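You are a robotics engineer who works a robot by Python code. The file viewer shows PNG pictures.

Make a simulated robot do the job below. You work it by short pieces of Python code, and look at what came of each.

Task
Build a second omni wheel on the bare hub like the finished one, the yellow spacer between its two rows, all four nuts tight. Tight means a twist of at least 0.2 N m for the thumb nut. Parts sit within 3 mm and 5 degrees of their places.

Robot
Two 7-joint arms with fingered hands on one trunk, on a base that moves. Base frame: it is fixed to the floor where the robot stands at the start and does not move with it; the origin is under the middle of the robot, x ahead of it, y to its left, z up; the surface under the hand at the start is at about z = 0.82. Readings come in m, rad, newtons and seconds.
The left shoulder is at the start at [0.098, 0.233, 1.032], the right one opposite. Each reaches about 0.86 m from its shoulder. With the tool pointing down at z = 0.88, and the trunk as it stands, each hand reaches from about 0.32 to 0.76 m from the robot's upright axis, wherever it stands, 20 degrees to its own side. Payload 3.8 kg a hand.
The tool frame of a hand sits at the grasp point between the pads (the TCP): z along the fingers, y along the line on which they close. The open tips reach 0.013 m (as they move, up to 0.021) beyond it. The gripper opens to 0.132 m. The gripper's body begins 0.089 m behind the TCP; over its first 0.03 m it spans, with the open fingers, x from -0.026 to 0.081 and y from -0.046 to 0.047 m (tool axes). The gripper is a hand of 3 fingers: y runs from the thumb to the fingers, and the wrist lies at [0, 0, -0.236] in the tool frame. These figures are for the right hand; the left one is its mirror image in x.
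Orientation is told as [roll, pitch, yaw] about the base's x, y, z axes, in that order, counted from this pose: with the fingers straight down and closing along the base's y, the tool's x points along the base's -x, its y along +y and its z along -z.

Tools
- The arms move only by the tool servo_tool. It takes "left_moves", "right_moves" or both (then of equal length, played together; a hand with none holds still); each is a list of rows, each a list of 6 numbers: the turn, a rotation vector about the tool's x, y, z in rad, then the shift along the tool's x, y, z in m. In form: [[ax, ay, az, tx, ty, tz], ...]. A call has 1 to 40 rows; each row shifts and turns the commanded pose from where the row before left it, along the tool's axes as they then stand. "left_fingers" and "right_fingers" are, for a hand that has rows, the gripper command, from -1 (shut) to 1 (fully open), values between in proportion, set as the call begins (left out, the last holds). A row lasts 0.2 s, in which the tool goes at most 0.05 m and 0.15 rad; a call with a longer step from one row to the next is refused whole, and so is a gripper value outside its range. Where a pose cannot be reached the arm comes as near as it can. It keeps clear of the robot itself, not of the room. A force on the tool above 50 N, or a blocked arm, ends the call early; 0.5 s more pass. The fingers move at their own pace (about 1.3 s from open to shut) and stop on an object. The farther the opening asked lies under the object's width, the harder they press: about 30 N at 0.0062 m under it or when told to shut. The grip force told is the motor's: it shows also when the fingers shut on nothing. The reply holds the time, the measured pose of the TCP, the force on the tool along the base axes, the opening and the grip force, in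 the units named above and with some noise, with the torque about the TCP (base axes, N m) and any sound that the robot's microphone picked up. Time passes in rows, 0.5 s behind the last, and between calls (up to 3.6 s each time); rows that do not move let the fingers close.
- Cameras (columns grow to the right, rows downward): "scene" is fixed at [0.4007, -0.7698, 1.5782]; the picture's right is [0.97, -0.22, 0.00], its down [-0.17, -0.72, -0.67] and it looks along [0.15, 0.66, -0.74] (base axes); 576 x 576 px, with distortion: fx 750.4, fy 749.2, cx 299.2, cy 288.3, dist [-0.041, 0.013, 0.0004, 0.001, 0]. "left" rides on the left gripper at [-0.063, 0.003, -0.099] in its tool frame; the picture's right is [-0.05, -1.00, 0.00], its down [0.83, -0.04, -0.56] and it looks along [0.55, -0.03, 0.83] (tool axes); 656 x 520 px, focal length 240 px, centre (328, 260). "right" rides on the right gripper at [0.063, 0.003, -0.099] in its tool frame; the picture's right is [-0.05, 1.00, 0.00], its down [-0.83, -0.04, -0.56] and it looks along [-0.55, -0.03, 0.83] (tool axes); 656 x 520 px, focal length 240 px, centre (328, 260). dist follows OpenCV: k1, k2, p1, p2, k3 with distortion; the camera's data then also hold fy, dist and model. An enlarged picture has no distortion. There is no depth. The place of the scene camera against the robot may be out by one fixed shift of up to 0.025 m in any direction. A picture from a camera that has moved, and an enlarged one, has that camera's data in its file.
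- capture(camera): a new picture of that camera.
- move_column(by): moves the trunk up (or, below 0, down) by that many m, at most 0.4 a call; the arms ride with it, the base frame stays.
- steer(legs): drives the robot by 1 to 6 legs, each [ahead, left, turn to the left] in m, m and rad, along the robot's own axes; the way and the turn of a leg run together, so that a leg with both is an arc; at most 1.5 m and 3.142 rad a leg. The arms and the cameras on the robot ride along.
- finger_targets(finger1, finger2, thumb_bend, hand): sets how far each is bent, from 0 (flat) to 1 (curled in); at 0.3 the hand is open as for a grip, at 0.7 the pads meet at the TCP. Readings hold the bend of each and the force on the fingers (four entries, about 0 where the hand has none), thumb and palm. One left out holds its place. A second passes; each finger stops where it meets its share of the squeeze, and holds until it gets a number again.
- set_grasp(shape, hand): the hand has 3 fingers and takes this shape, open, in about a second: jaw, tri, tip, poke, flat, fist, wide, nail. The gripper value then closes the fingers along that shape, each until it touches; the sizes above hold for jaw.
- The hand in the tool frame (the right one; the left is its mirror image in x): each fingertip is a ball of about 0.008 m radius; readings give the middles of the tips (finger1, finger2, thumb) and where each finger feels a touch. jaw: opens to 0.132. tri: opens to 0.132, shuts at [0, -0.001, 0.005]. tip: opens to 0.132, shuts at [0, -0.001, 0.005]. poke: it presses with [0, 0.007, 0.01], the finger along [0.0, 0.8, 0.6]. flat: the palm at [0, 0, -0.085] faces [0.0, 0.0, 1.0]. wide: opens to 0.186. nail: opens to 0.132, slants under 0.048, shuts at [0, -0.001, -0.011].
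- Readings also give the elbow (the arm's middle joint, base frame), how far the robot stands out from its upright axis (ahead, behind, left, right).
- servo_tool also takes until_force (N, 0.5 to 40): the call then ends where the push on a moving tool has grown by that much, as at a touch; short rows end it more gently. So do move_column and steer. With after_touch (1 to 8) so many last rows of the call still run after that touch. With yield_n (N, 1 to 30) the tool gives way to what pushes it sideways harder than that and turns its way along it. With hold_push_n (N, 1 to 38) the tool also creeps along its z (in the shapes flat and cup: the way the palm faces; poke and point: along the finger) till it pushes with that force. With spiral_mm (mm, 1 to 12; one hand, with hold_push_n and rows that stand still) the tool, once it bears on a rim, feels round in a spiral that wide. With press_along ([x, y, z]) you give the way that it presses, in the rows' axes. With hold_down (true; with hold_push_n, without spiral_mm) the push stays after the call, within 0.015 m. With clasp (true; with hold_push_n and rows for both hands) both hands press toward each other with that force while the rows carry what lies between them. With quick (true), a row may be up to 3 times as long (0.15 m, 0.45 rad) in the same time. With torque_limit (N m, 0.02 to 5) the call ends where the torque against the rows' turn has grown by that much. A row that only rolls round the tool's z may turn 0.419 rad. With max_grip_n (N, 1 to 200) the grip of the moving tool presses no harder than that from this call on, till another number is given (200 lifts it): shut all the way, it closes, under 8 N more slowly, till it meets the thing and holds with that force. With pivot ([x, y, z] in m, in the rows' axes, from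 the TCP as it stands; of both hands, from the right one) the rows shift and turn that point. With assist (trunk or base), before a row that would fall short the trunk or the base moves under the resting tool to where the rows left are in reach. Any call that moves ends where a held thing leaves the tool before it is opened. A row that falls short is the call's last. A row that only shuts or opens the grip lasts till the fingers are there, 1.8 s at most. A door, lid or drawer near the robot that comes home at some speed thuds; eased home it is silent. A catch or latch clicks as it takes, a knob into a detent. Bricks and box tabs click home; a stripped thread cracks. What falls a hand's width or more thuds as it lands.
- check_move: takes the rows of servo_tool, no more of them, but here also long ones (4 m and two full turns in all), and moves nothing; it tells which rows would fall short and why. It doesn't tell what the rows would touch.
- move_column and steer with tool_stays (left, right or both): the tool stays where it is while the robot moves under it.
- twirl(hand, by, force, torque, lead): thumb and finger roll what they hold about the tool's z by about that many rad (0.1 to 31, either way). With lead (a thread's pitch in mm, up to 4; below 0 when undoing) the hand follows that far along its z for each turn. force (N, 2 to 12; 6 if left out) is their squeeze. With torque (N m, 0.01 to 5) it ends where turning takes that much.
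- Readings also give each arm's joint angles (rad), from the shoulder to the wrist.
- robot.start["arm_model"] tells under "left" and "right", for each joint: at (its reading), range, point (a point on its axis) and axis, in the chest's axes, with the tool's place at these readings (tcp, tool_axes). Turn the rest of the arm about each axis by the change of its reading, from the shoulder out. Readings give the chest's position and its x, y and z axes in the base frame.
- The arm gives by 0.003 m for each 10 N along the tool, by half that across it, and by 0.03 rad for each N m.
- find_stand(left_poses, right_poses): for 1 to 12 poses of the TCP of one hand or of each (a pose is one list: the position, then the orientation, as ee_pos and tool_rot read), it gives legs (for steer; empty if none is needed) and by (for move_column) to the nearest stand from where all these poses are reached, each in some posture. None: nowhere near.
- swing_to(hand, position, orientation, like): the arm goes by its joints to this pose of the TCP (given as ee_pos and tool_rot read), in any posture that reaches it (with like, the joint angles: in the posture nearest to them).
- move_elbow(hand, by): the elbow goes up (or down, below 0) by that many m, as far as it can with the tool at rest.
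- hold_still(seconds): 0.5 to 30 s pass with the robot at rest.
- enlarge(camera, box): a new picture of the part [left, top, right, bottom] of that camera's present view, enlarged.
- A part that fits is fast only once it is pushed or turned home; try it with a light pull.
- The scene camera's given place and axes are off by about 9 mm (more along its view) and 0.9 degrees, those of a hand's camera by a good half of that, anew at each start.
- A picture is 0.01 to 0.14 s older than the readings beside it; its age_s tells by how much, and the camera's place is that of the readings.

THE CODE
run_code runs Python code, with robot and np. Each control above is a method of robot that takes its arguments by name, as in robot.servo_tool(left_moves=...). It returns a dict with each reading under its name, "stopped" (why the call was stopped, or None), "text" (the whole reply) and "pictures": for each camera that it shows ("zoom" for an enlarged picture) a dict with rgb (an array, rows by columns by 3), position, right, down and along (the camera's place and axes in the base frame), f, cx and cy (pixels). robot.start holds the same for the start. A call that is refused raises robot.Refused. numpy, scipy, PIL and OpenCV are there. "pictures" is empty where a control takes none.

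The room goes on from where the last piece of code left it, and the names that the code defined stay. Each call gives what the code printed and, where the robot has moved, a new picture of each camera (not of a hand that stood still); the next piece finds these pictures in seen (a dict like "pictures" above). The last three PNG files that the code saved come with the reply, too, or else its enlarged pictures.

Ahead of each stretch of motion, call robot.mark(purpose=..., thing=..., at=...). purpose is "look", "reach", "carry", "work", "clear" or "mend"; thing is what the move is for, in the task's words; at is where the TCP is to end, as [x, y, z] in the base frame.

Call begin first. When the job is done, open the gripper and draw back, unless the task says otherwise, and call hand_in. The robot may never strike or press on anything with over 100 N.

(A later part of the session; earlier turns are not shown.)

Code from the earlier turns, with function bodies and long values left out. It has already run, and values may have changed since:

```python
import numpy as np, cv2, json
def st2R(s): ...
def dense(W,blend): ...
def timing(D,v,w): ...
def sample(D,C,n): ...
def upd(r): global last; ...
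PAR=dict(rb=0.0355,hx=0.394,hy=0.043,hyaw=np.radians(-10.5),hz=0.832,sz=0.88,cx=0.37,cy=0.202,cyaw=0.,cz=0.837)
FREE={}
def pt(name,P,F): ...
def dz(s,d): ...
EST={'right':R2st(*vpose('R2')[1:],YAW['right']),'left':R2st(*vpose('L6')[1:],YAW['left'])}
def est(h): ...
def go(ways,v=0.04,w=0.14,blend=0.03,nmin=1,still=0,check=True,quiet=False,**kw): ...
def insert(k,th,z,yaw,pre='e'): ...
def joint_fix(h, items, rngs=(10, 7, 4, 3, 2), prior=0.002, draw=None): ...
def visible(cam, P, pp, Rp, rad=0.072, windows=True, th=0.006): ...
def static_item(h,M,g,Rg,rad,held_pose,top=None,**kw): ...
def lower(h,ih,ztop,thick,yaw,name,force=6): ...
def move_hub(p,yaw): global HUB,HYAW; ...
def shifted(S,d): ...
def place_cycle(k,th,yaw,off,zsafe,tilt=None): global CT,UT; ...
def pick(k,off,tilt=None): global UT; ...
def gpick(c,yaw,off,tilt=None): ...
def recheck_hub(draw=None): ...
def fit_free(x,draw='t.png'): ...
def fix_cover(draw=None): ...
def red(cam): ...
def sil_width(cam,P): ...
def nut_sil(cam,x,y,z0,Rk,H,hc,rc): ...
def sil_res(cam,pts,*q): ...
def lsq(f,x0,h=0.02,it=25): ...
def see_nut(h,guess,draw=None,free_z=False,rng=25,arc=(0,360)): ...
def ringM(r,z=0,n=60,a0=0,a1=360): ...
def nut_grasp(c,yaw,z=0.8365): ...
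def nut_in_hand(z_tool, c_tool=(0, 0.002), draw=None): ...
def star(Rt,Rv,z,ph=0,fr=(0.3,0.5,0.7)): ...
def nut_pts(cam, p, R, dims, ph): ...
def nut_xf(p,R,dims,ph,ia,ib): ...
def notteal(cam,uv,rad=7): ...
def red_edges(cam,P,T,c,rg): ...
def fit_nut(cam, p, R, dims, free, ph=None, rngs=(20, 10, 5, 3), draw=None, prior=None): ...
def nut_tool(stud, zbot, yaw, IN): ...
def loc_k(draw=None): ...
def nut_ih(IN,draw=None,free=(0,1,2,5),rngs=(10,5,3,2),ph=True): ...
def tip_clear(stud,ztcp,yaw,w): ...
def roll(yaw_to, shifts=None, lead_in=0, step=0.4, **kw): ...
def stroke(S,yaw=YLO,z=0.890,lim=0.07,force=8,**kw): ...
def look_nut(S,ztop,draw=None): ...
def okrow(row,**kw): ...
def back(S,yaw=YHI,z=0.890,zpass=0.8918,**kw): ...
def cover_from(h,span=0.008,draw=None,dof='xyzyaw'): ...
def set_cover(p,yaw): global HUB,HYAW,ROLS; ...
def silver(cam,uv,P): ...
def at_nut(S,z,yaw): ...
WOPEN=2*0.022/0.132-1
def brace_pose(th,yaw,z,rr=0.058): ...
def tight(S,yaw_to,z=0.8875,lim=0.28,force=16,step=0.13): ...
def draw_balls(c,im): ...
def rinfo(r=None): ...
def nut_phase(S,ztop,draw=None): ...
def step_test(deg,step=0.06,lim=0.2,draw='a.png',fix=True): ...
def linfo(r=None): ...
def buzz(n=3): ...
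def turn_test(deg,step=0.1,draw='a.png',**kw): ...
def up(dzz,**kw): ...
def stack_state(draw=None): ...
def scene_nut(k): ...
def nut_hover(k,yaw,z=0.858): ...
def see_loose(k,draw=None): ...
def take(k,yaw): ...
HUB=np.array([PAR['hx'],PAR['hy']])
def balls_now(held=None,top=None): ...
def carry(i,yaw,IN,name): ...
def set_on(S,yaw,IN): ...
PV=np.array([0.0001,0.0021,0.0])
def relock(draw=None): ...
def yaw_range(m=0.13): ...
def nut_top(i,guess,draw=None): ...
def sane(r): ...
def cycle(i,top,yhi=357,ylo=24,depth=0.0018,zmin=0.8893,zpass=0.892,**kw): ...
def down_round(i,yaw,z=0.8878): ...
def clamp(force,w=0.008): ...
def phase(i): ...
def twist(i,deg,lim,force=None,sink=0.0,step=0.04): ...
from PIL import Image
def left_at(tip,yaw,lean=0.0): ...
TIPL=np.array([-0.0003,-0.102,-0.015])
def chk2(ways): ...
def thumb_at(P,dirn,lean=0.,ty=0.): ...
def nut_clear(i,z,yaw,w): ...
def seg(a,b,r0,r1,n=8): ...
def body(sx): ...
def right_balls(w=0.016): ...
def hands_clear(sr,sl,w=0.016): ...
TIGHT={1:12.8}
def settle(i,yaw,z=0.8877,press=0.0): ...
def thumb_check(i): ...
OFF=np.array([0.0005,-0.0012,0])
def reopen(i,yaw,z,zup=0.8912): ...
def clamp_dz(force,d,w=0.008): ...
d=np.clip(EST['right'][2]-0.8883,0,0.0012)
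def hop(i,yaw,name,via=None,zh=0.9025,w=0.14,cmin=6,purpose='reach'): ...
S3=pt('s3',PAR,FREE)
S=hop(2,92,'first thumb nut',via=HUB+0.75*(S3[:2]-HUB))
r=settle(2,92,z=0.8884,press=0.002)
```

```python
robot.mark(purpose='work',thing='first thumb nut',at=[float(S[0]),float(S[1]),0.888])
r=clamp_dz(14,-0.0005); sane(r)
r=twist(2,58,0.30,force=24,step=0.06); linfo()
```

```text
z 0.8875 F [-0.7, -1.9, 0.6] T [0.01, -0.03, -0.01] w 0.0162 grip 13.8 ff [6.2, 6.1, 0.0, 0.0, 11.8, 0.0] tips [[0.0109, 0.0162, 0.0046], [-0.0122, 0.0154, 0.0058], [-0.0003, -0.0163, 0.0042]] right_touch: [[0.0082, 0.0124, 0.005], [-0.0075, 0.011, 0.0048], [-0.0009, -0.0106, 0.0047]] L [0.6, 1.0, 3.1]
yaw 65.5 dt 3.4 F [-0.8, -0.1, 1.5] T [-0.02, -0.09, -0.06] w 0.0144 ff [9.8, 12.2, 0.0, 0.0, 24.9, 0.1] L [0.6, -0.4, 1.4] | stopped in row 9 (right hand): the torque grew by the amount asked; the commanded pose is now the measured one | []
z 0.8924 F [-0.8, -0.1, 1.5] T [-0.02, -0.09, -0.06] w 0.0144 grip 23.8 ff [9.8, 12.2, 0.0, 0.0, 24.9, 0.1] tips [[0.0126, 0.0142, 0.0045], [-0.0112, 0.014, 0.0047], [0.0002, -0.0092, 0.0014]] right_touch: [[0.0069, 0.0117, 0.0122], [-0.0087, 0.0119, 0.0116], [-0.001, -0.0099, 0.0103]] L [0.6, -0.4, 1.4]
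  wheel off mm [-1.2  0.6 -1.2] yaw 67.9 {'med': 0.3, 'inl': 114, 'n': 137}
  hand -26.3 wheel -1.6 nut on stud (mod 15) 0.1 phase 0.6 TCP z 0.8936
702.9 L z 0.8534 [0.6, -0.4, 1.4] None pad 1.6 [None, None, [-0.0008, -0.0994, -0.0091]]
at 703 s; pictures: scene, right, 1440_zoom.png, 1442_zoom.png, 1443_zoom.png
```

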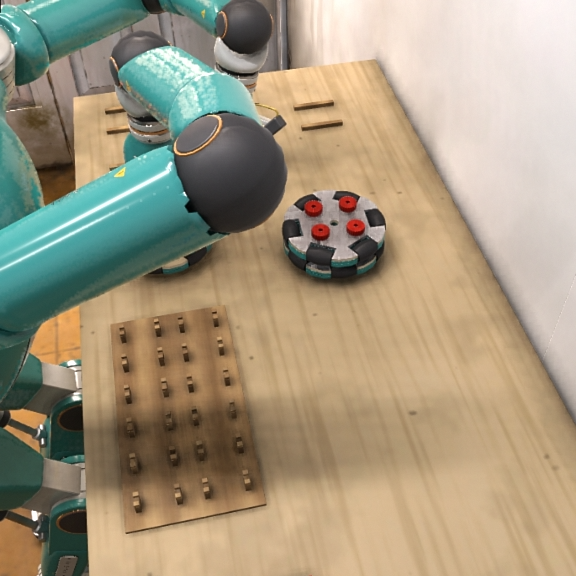

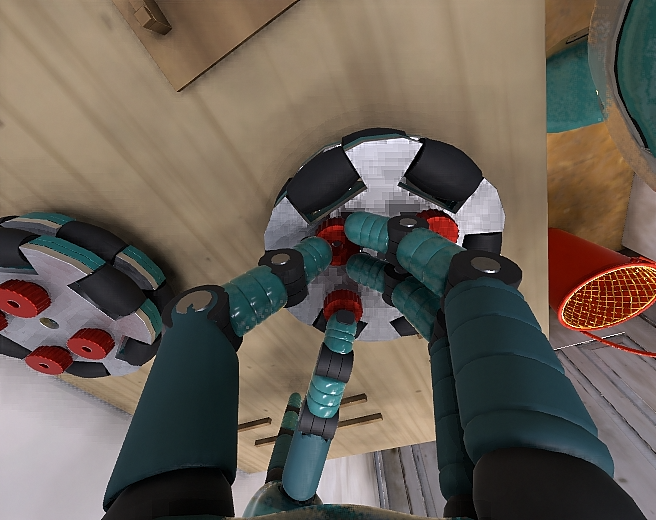

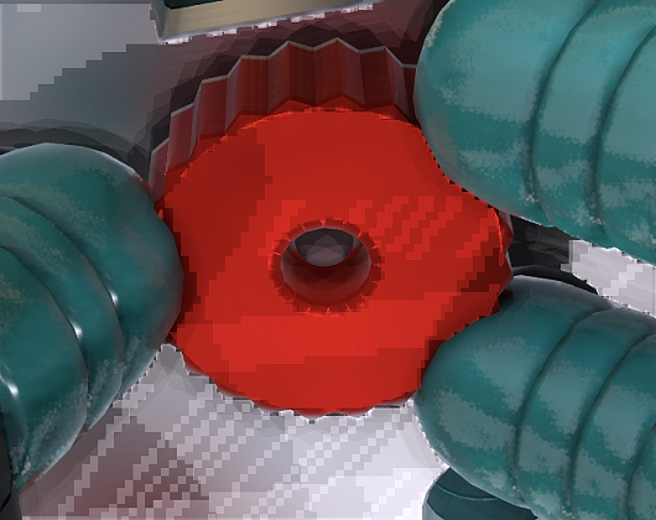

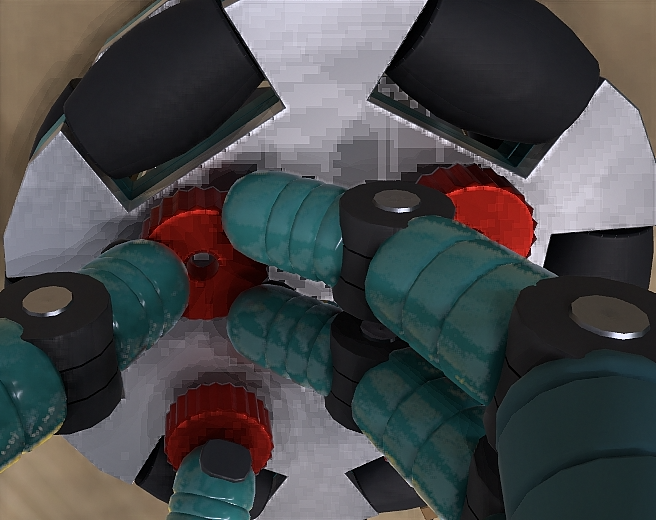

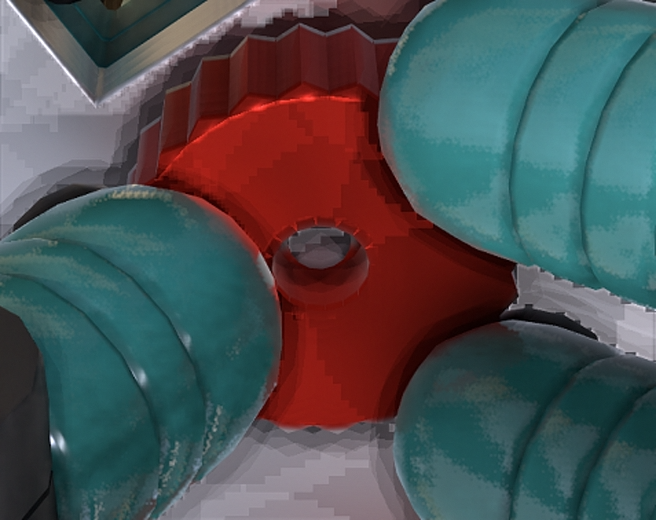

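```python
TIGHT[2]=0.6
S=pt('s1',PAR,FREE)+OFF; S4=pt('s4',PAR,FREE)+OFF; print(S,S4,np.degrees(PAR['hyaw']))
tf=thumb_at([S4[0]-0.002,S4[1]+0.001,0.8935],91,12,14)
print([(y,round(hands_clear(at_nut(S,0.8885,y),tf)),round(float(tip_clear(S,0.8885,y,0.015)),1),round(float(min(tip_clear(S,0.8885,y,0.021),nut_clear(1,0.8885,y,0.021))),1)) for y in range(200,95,-5)])
s=EST['right'].copy(); t=at_nut(S,0.9025,180)
a=s.copy(); a[2]=0.9045; m=s+0.25*(t-s); m[2]=0.9065; m[3]=s[3]+0.6*(t[3]-s[3]); b=s+0.9*(t-s); b[2]=0.9055; b[3]=t[3]-0.06
tl=dz(tf,0.009); l0=EST['left'].copy(); la=dz(l0,0.014); la[1]+=0.004; lm=l0+0.6*(tl-l0); lm[1]+=0.02; lm[2]=tl[2]+0.008; lb=l0+0.92*(tl-l0); lb[2]=tl[2]+0.003; lb[1]+=0.006
ways={'right':[a,m,b,t],'left':[la,lm,lb,tl]}
SS={}
for h in ways:
    D=dense([EST[h]]+ways[h],0.006); SS[h]=sample(D,timing(D,0.015,0.14),20)
print([round(hands_clear(x,y,0.024)) for x,y in zip(SS['right'],SS['left'])]); print([tuple((y[:3]+st2R(y)@TIPL).round(3).tolist()) for y in SS['left']]); print(chk2(ways))
```

```text
[0.4293 0.0457 0.8811] [0.3847 0.0637 0.8811] -22.05
[(200, -6, 6.9, 2.2), (195, -2, 6.7, 1.1), (190, 2, 6.7, 0.4), (185, 7, 5.8, 0.1), (180, 12, 4.8, 0.3), (175, 17, 4.0, 0.8), (170, 22, 3.2, 1.8), (165, 26, 2.6, 1.5), (160, 24, 2.0, 0.9), (155, 23, 1.6, 0.5), (150, 21, 1.3, 0.1), (145, 20, 1.0, -0.1), (140, 18, 0.9, -0.2), (135, 16, 0.9, -0.1), (130, 13, 1.0, -0.0), (125, 11, 1.2, 0.2), (120, 9, 1.5, 0.5), (115, 6, 1.8, 0.9), (110, 4, 2.3, 1.4), (105, 1, 2.7, 1.1), (100, -1, 3.1, 0.4)]
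[27, 28, 31, 31, 32, 33, 34, 34, 34, 33, 32, 32, 30, 27, 24, 20, 17, 14, 12, 12]
[(0.432, 0.05, 0.889), (0.432, 0.051, 0.894), (0.431, 0.053, 0.9), (0.428, 0.055, 0.902), (0.424, 0.056, 0.903), (0.421, 0.058, 0.904), (0.418, 0.059, 0.905), (0.415, 0.061, 0.906), (0.412, 0.063, 0.907), (0.409, 0.065, 0.908), (0.406, 0.068, 0.909), (0.403, 0.07, 0.91), (0.4, 0.072, 0.911), (0.397, 0.071, 0.91), (0.394, 0.07, 0.909), (0.391, 0.069, 0.907), (0.388, 0.068, 0.906), (0.385, 0.066, 0.904), (0.383, 0.065, 0.903), (0.383, 0.065, 0.902)]
every row is in reach
at 703 s; pictures: scene
```

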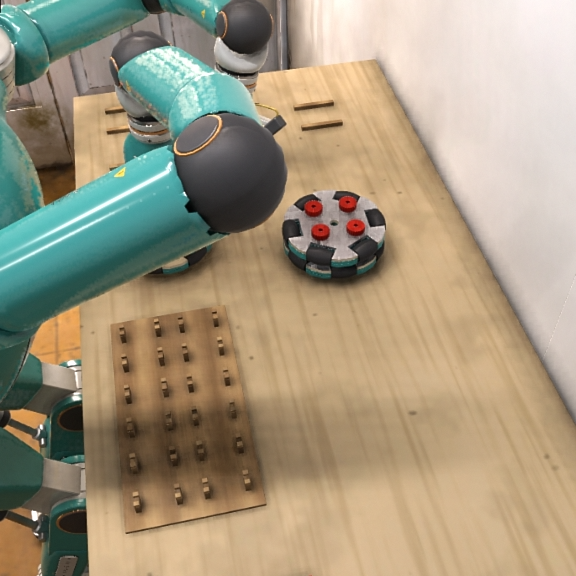

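```python
robot.mark(purpose='reach',thing='fourth thumb nut',at=[float(S[0]),float(S[1]),0.888])
upd(robot.servo_tool(right_moves=[[0.]*6],right_fingers=WOPEN)); rinfo()
r=go(ways,v=0.015,w=0.14,blend=0.006); rinfo(); linfo()
relock(); print('phase s1',phase(1),'was',TIGHT[1]); thumb_check(4)
print(chk2({'left':[dz(EST['left'],-0.017)]}))
```

```text
z 0.8916 F [-0.6, -0.3, 0.7] T [0.0, 0.0, 0.01] w 0.0222 grip 0.1 ff [0.2, 0.0, 0.1, 0.0, 0.0, 0.0] tips [[0.0122, 0.0187, 0.0057], [-0.0117, 0.0195, 0.0046], [-0.0001, -0.0209, 0.0039]]  L [0.3, 0.1, 2.9]
right pos [0.4291 0.0487 0.9018] yaw/tx/ty [179.85   0.29  -0.23] F [0.2, 0.6, -0.3] T [0.0, -0.03, 0.0] w 0.022 grip 0.0 stop None
left pos [0.3744 0.1597 0.8685] yaw/tx/ty [ 1.29 12.07 14.09] F [-0.2, 0.1, -1.0] T [0.05, 0.04, 0.03] w 0.1852 grip 0.0 stop None
z 0.9018 F [0.2, 0.6, -0.3] T [0.0, -0.03, 0.0] w 0.022 grip 0.0 ff [0.0, 0.1, 0.1, 0.1, 0.0, 0.0] tips [[0.0122, 0.0187, 0.0057], [-0.0117, 0.0195, 0.0046], [-0.0001, -0.0209, 0.0039]]  L [-0.2, 0.1, -1.0]
708.6 L z 0.8685 [-0.2, 0.1, -1.0] None pad 0.1 None
  wheel off mm [-1.  -0.2  1.1] yaw 67.9 {'med': 0.22, 'inl': 123, 'n': 138}
phase s1 13.35377318507302 was 12.8
tip [0.3831 0.064  0.904 ] nut [0.3838 0.0649 0.8811]
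every row is in reach
at 709 s; pictures: scene, right, left, a.png, b.png
```

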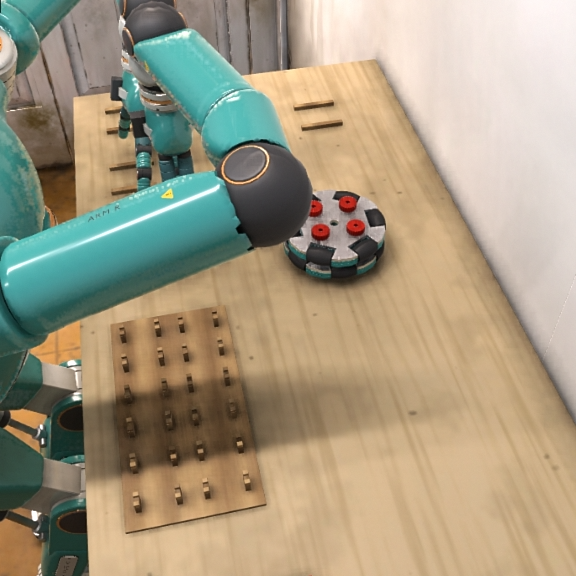

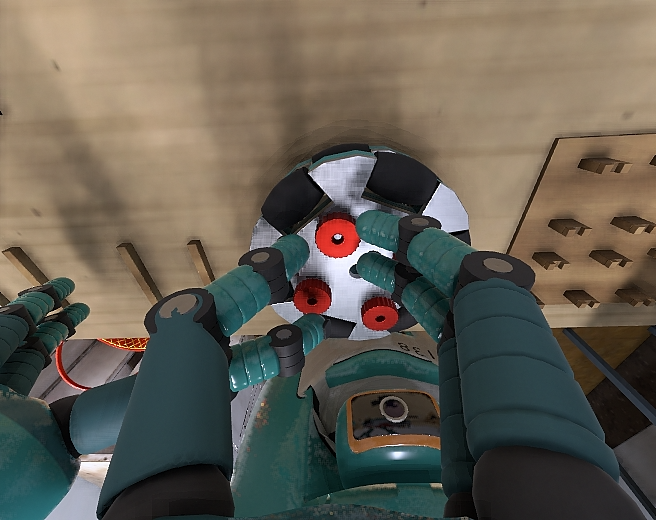

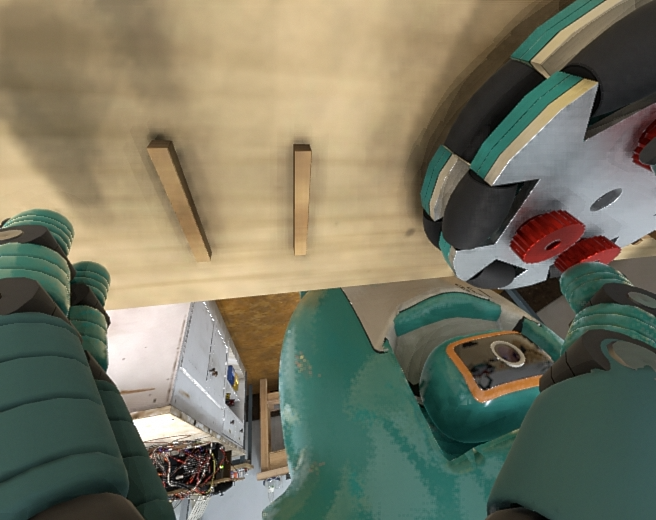

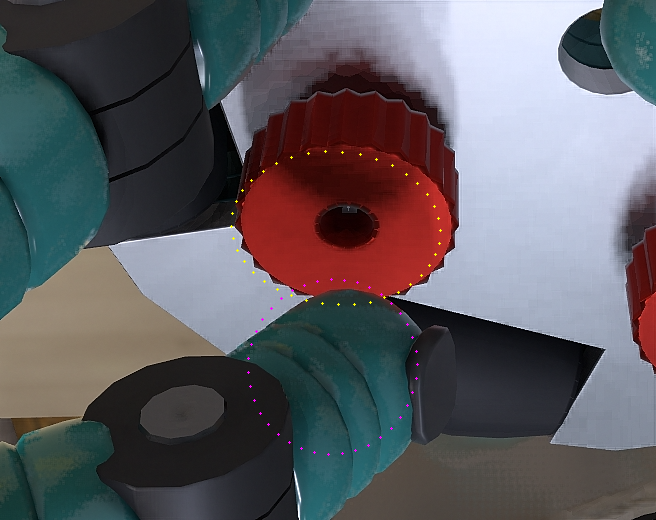

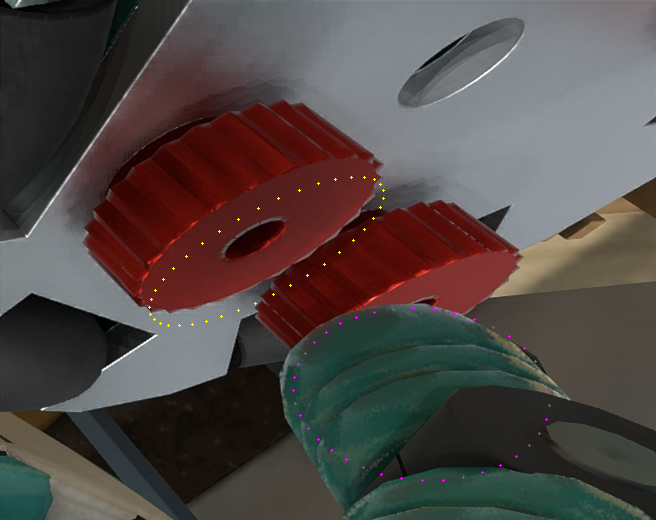

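```python
r=settle(1,180,z=0.8887,press=0.0175)
```

```text
nut off mm [ 0.43 -1.25] top 0.8848 phase to hub 13.3 in tool [-0.9  2.8 16.3] {'med': 0.67, 'n': 94}
z 0.8888 F [-0.7, 0.0, 0.3] T [0.01, 0.0, 0.01] w 0.022 grip 0.0 ff [0.1, 0.0, 0.0, 0.1, 0.0, 0.1] tips [[0.0122, 0.0187, 0.0057], [-0.0117, 0.0195, 0.0046], [-0.0001, -0.0209, 0.0039]]  L [-0.9, 1.8, 4.2]
710.3 L z 0.8527 [-0.9, 1.8, 4.2] None pad 3.9 [None, None, [0.0002, -0.1017, -0.0086]]
  wheel off mm [ 0.1  0.2 -0. ] yaw 67.8 {'med': 0.19, 'inl': 97, 'n': 113}
  nut off mm [ 0.45 -1.26] top 0.8846 phase to hub 13.3 in tool [0.3 2.2 4.1] {'med': 0.85, 'n': 111}
TCP 0.8888
at 710 s; pictures: scene, right, left, 1456_zoom.png, 1459_zoom.png, 1460_zoom.png
```

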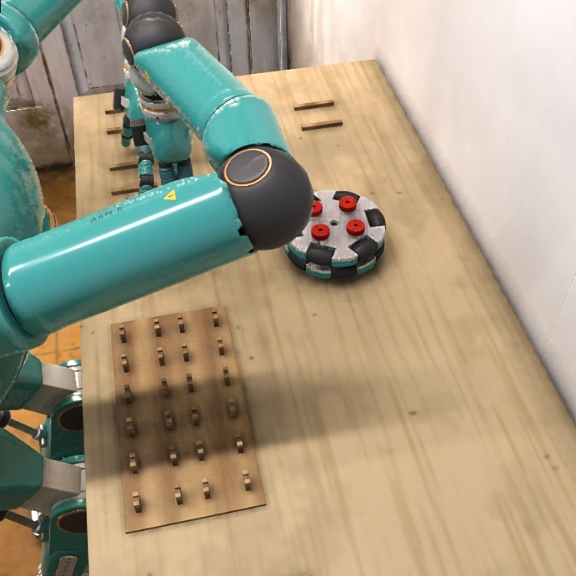

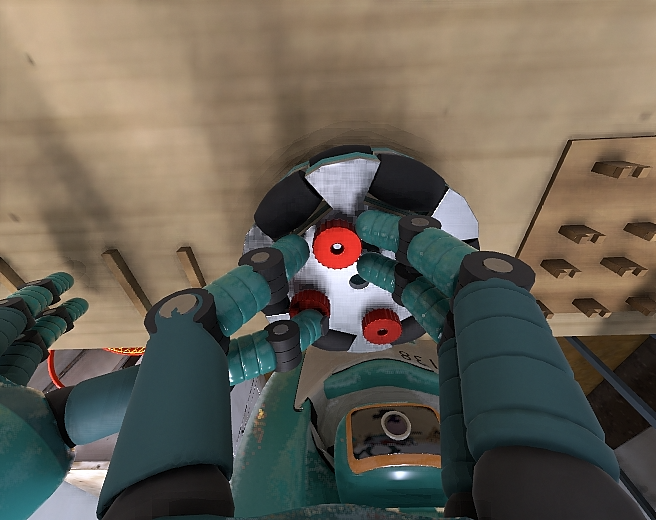

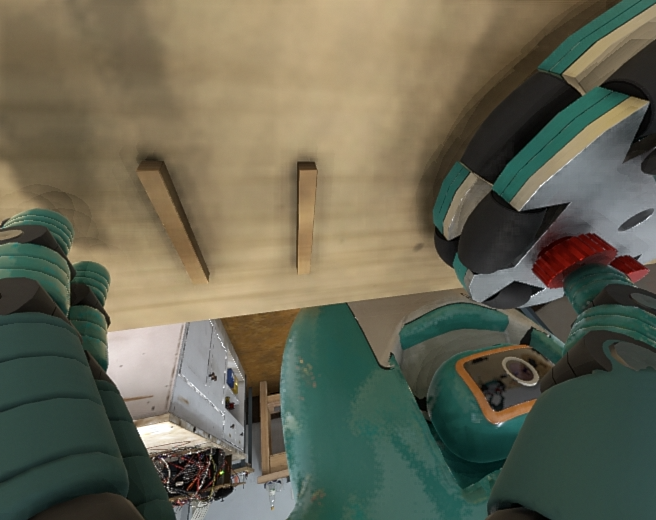

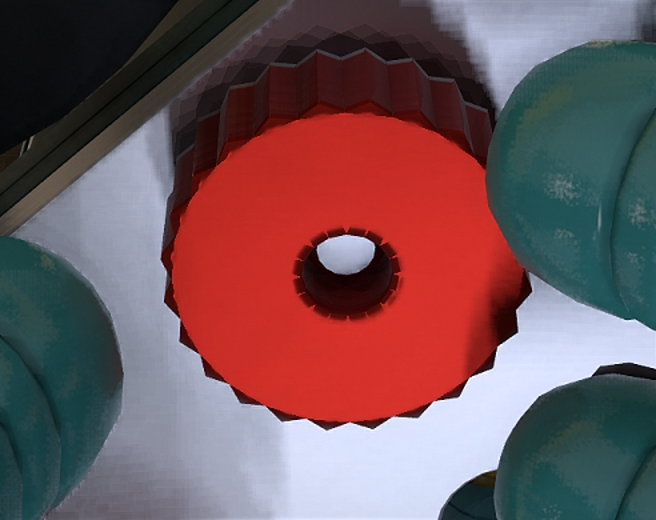

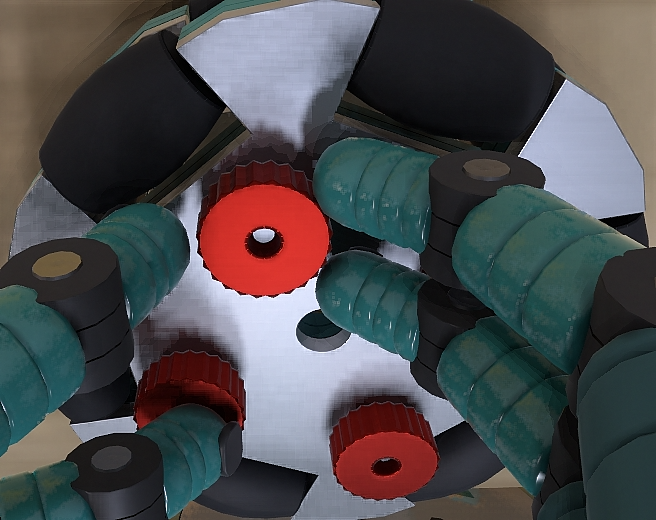

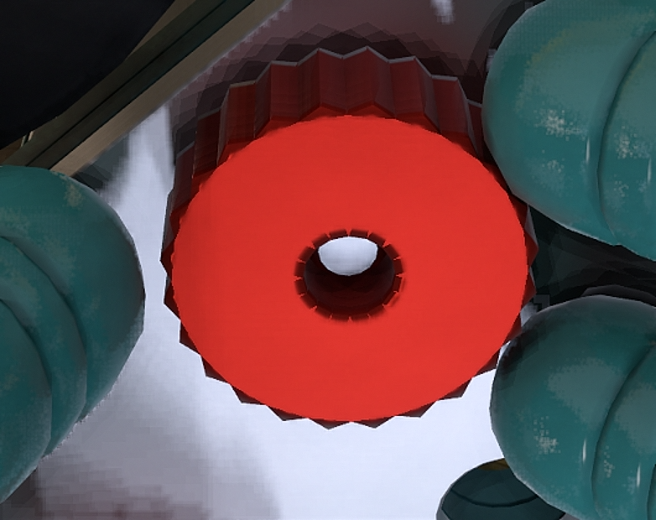

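```python
robot.mark(purpose='work',thing='fourth thumb nut',at=[float(S[0]),float(S[1]),0.888])
r=clamp_dz(12,0.0005); sane(r); relock(); print(EST['right'][2])
r=twist(1,66,0.30,force=24,step=0.06); linfo()
```

```text
z 0.8886 F [-0.9, 0.3, -0.1] T [-0.01, 0.0, 0.01] w 0.0158 grip 8.4 ff [4.2, 3.1, 0.1, 0.0, 7.8, 0.1] tips [[0.012, 0.0176, 0.0056], [-0.012, 0.0157, 0.0051], [0.0002, -0.0163, 0.004]] right_touch: [[0.0081, 0.0119, 0.005], [-0.0068, 0.0121, 0.0047], [0.0013, -0.0099, 0.0045]] L [-0.1, 0.0, 4.8]
  wheel off mm [ 0.2 -0.1 -0.1] yaw 67.8 {'med': 0.27, 'inl': 84, 'n': 104}
0.8883844240670915
yaw 147.0 dt 4.1 F [0.3, -0.4, -0.8] T [-0.05, 0.02, 0.17] w 0.0155 ff [15.8, 14.6, 0.0, 0.0, 22.3, 0.0] L [-0.4, 0.8, 0.7] | stopped in row 11 (right hand): the torque grew by the amount asked; the commanded pose is now the measured one | []
z 0.8876 F [0.3, -0.4, -0.8] T [-0.05, 0.02, 0.17] w 0.0155 grip 24.2 ff [15.8, 14.6, 0.0, 0.0, 22.3, 0.0] tips [[0.0118, 0.0141, 0.0041], [-0.0118, 0.0156, 0.0053], [0.0004, -0.0153, 0.0029]] right_touch: [[0.0071, 0.0099, 0.0042], [-0.0095, 0.013, 0.0051], [-0.0001, -0.0088, 0.004]] L [-0.4, 0.8, 0.7]
  wheel off mm [-2.7  1.5  0.2] yaw 65.4 {'med': 0.18, 'inl': 126, 'n': 133}
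  hand -33.1 wheel -2.4 nut on stud (mod 15) -7.2 phase 6.3 TCP z 0.888
715.4 L z 0.8536 [-0.4, 0.8, 0.7] None pad 1.5 [None, None, [0.0004, -0.1008, -0.0078]]
at 715 s; pictures: scene, right, 1464_zoom.png, 1466_zoom.png, 1467_zoom.png
```

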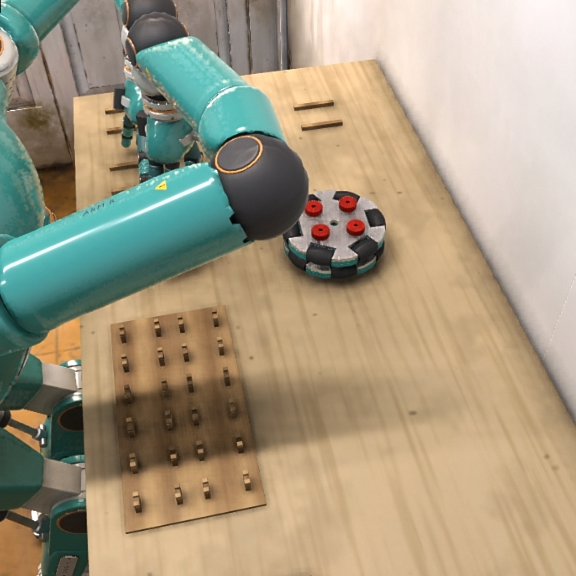

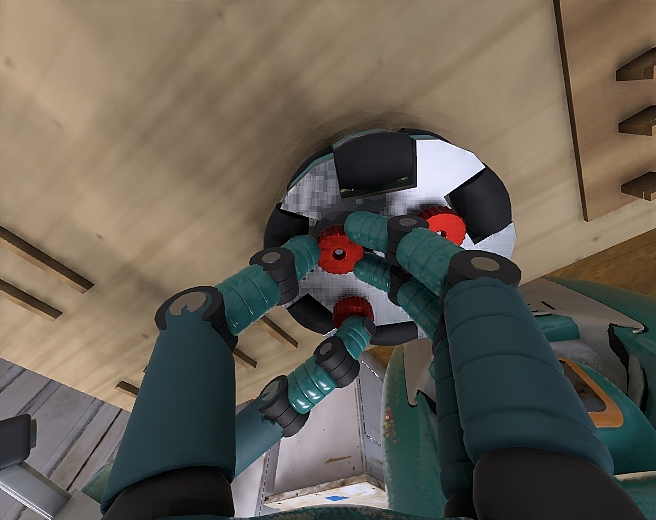

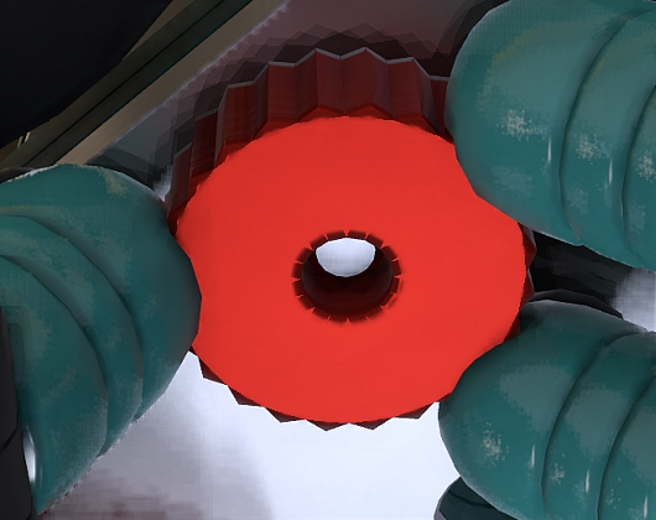

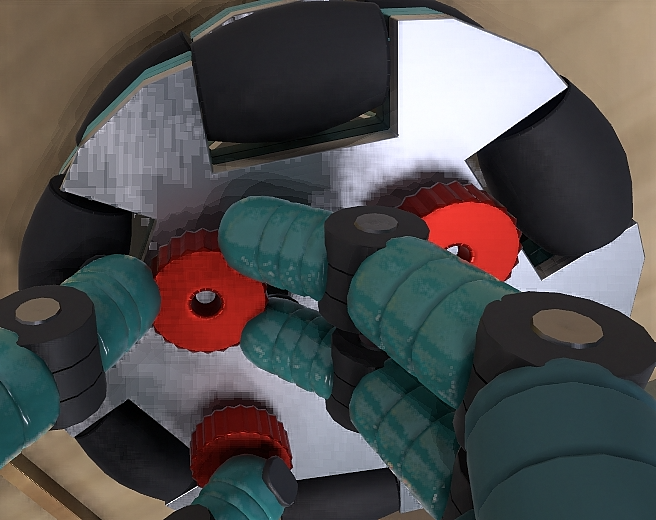

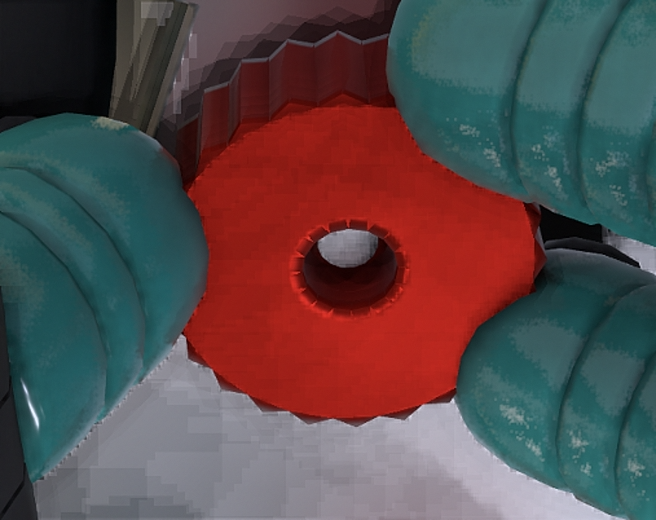

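```python
TIGHT[1]=6.3
S3=pt('s3',PAR,FREE)+OFF; S2=pt('s2',PAR,FREE); print(np.degrees(PAR['hyaw']),HUB, est('left')[0]+est('left')[1]@TIPL, pt('s4',PAR,FREE)+OFF)
print([(y,round(hands_clear(at_nut(S3,0.8885,y),EST['left'])),round(float(tip_clear(S3,0.8885,y,0.015)),1),round(float(min(tip_clear(S3,0.8885,y,0.021),nut_clear(3,0.8885,y,0.021))),1)) for y in range(290,195,-5)])
S=hop(3,262,'third thumb nut',via=HUB+0.8*(S2[:2]-HUB))
r=settle(3,262,z=0.8885,press=0.0035); print(TIGHT)
```

```text
-24.59000000000001 [0.3958 0.0344] [0.3835 0.0646 0.8876] [0.3844 0.065  0.8811]
[(290, 5, 1.7, 0.8), (285, 7, 2.1, 1.3), (280, 9, 2.7, 0.7), (275, 11, 3.1, 0.2), (270, 13, 3.6, 0.2), (265, 15, 4.3, 0.5), (260, 16, 5.2, 1.3), (255, 18, 6.1, 2.4), (250, 19, 7.1, 3.3), (245, 21, 8.3, 4.3), (240, 22, 9.0, 3.1), (235, 24, 7.7, 2.2), (230, 25, 6.5, 1.1), (225, 26, 5.4, 0.4), (220, 24, 4.3, 0.1), (215, 22, 3.4, 0.3), (210, 20, 2.5, 0.9), (205, 17, 1.7, 1.7), (200, 15, 1.1, 0.9)]
hands clear 13.356069153238609
z 0.8879 F [0.7, -1.1, 0.8] T [-0.01, -0.03, -0.02] w 0.0218 grip 0.1 ff [0.6, 0.2, 0.0, 0.0, 2.6, 0.0] tips [[0.0117, 0.0165, 0.0038], [-0.012, 0.0196, 0.0065], [-0.0001, -0.0172, 0.0037]] right_touch: [[0.0075, 0.0118, 0.0047], -, [0.0021, -0.017, 0.0107]] L [0.0, 1.8, 1.2]
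z 0.9017 F [-0.3, -0.6, -0.2] T [0.01, 0.0, -0.03] w 0.0219 grip 0.1 ff [0.0, 0.1, 0.0, 0.1, 0.1, 0.0] tips [[0.0118, 0.0179, 0.0049], [-0.0124, 0.0189, 0.0049], [-0.0002, -0.0205, 0.0037]]  L [0.0, 0.8, 0.3]
720.4 L z 0.8536 [0.0, 0.8, 0.3] None pad 1.5 [None, None, [0.0, -0.1021, -0.0076]]
  wheel off mm [ 0.6 -0.5 -0.4] yaw 65.7 {'med': 0.19, 'inl': 190, 'n': 202}
off [ 1.1321 -1.018  -0.0401]
  nut off mm [ 0.52 -1.05] top 0.8861 phase to hub 1.2 in tool [-0.6  3.3 16.5] {'med': 0.31, 'n': 111}
z 0.8882 F [-0.3, 0.5, -0.1] T [0.02, -0.02, 0.03] w 0.0219 grip 0.1 ff [0.1, 0.0, 0.0, 0.0, 0.0, 0.0] tips [[0.0118, 0.0179, 0.0049], [-0.0124, 0.0189, 0.0049], [-0.0002, -0.0205, 0.0037]]  L [0.3, 0.5, 5.0]
721.9 L z 0.8518 [0.3, 0.5, 5.0] None pad 5.1 [None, None, [-0.0002, -0.1024, -0.0092]]
  wheel off mm [ 0.4  0.1 -0. ] yaw 65.6 {'med': 0.23, 'inl': 166, 'n': 179}
  nut off mm [ 0.53 -1.02] top 0.8859 phase to hub 1.1 in tool [0.3 1.9 2.5] {'med': 0.3, 'n': 100}
TCP 0.8884
{1: 6.3, 2: 0.6, 3: 13.4, 4: 3.5}
at 722 s; pictures: scene, right, a.png
```

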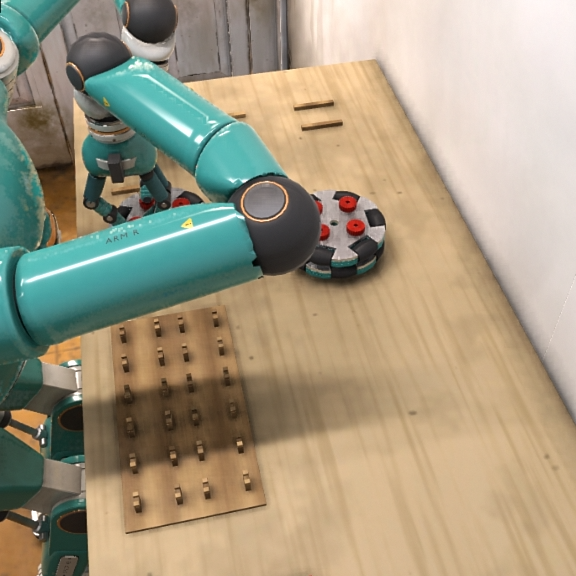

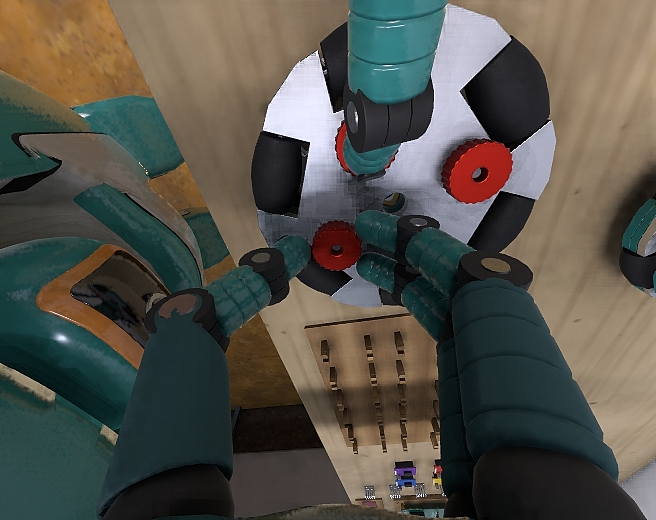

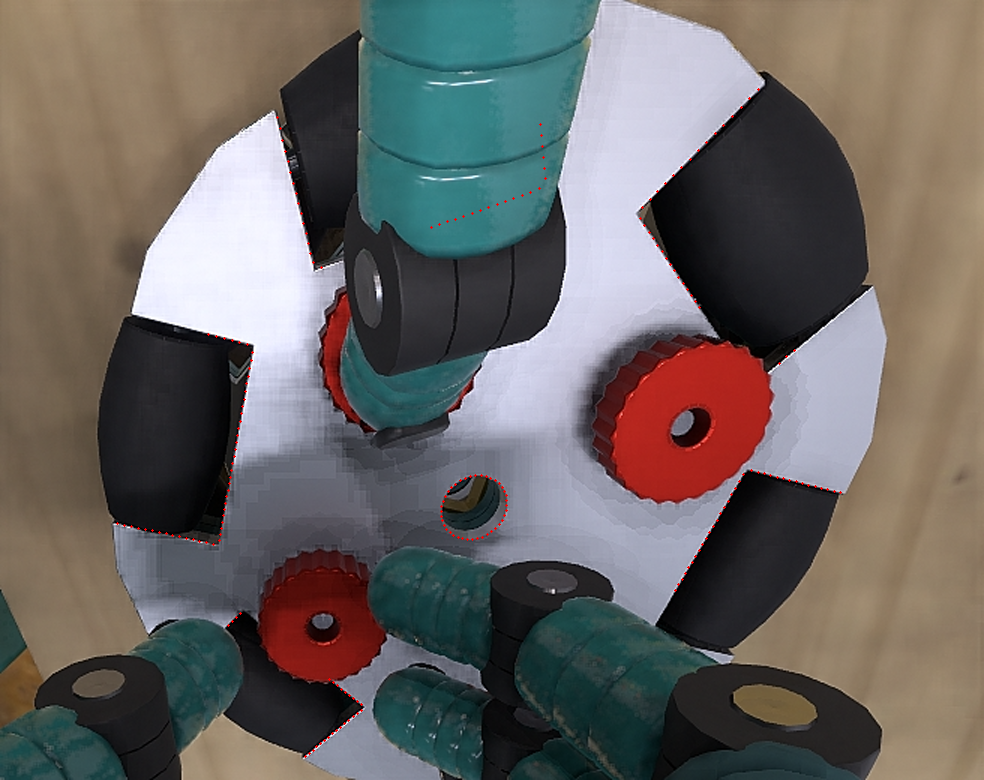

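```python
robot.mark(purpose='work',thing='third thumb nut',at=[float(S[0]),float(S[1]),0.888])
r=clamp_dz(14,0.0); sane(r)
r=twist(3,54,0.30,force=24,step=0.06); linfo()
```

```text
z 0.8879 F [1.2, -0.2, -0.5] T [0.01, 0.0, 0.01] w 0.0167 grip 14.7 ff [6.5, 6.6, 0.0, 0.0, 12.3, 0.0] tips [[0.0122, 0.0161, 0.005], [-0.0122, 0.0147, 0.0054], [-0.0005, -0.017, 0.0042]] right_touch: [[0.0093, 0.0109, 0.0057], [-0.0088, 0.0097, 0.0049], [0.0007, -0.0101, 0.0041]] L [0.4, 0.0, 4.8]
yaw 228.3 dt 4.0 F [-0.7, 1.7, 0.2] T [0.0, 0.03, 0.2] w 0.0152 ff [14.1, 15.1, 0.1, 0.0, 23.5, 0.1] L [-0.1, -1.3, 2.2] | stopped in row 11 (right hand): the torque grew by the amount asked; the commanded pose is now the measured one | []
z 0.887 F [-0.7, 1.7, 0.2] T [0.0, 0.03, 0.2] w 0.0152 grip 24.0 ff [14.1, 15.1, 0.1, 0.0, 23.5, 0.1] tips [[0.0126, 0.0119, 0.0038], [-0.0122, 0.0169, 0.0061], [0.0004, -0.0154, 0.003]] right_touch: [[0.0077, 0.0072, 0.0037], [-0.0092, 0.0122, 0.0062], [0.0, -0.0101, 0.0041]] L [-0.1, -1.3, 2.2]
  wheel off mm [-1.3 -3.7 -0.6] yaw 62.8 {'med': 0.29, 'inl': 165, 'n': 183}
  hand -33.5 wheel -2.8 nut on stud (mod 15) -0.8 phase 0.3 TCP z 0.8886
727.0 L z 0.8521 [-0.1, -1.3, 2.2] None pad 2.7 [None, None, [0.0006, -0.0984, -0.0094]]
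at 727 s; pictures: scene, right, 1480_zoom.png, 1482_zoom.png, 1483_zoom.png
```

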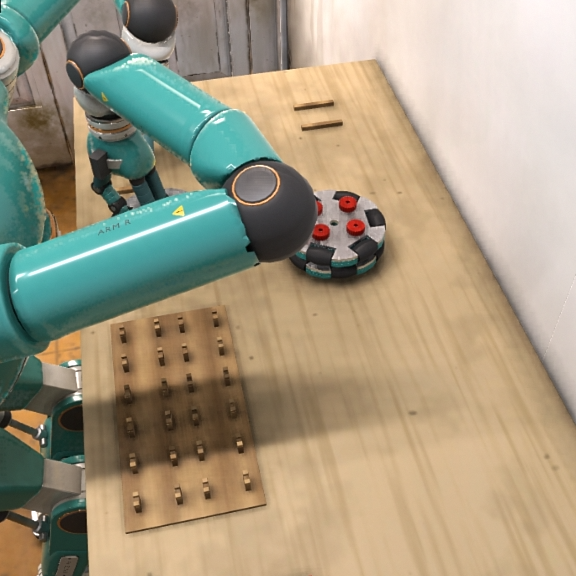

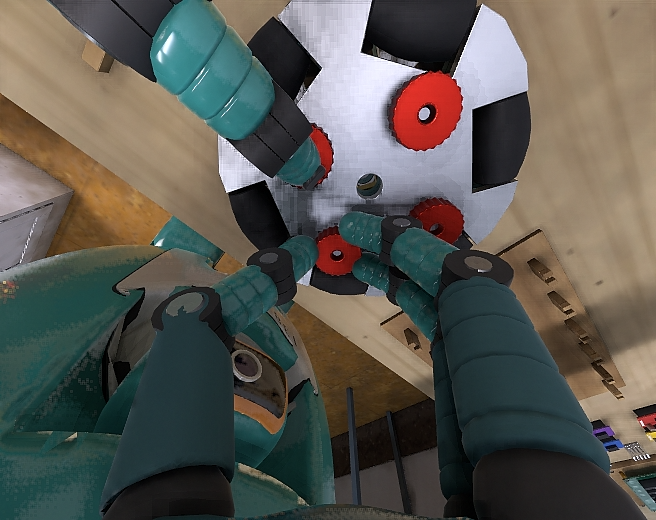

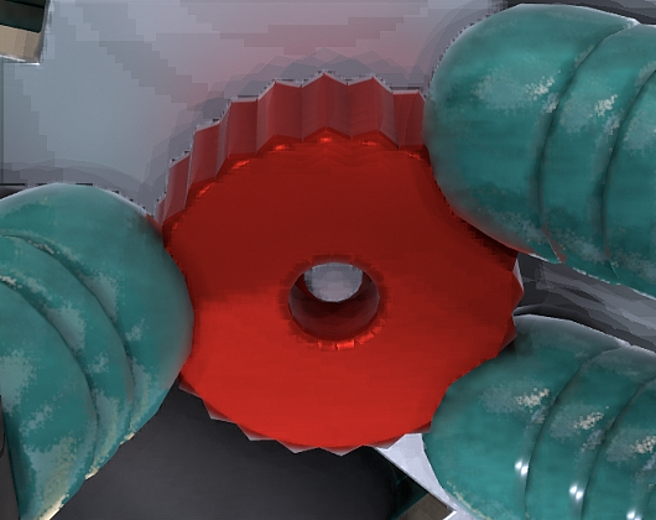

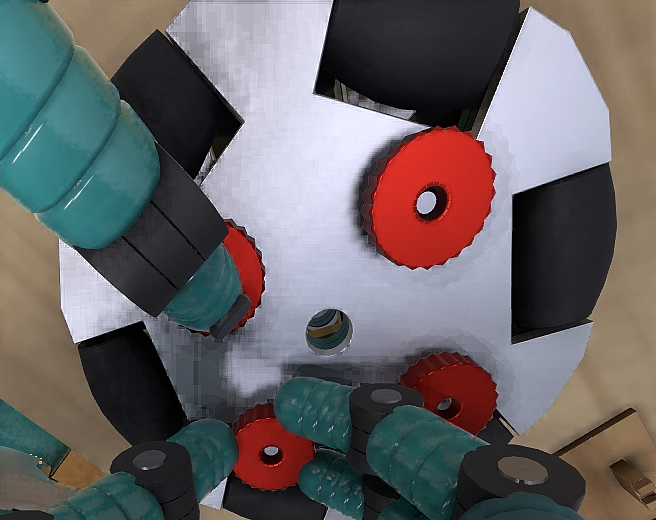

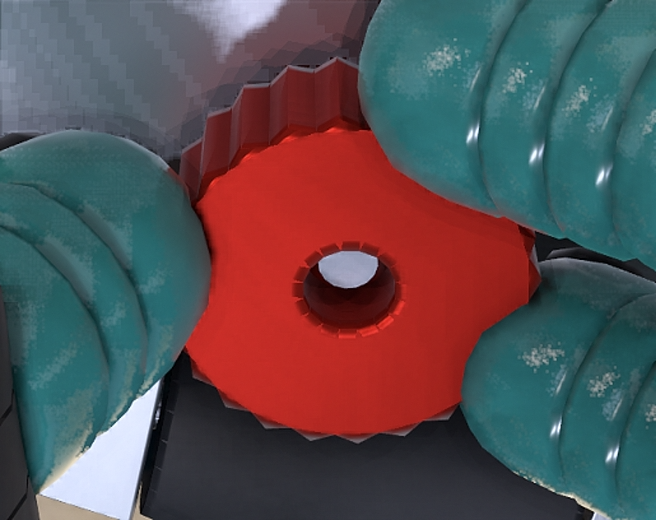

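```python
TIGHT[3]=0.3
pairs=[(1440,(325,264),1443,(321,268)),(1464,(348,276),1467,(350,268)),(1480,(335,301),1483,(350,289)),(1424,(358,280),1427,(351,270))]
rows_=[[],[]]
for a,ca,b,cb in pairs:
    for j,(k,(x,y)) in enumerate(((a,ca),(b,cb))):
        im=np.array(Image.open('pics/%d_zoom.png'%k).convert('RGB')).astype(float); c=im[y-65:y+65,x-70:x+70,0]
        c=cv2.resize(c,None,fx=2.6,fy=2.6*1.13,interpolation=cv2.INTER_CUBIC); c=c-cv2.GaussianBlur(c,(0,0),9); rows_[j].append(np.clip(128+c*6,0,255).astype(np.uint8))
Image.fromarray(np.vstack([np.hstack(rows_[0]),np.hstack(rows_[1])])).save('a.png')
```

```text
at 727 s; pictures: a.png
```

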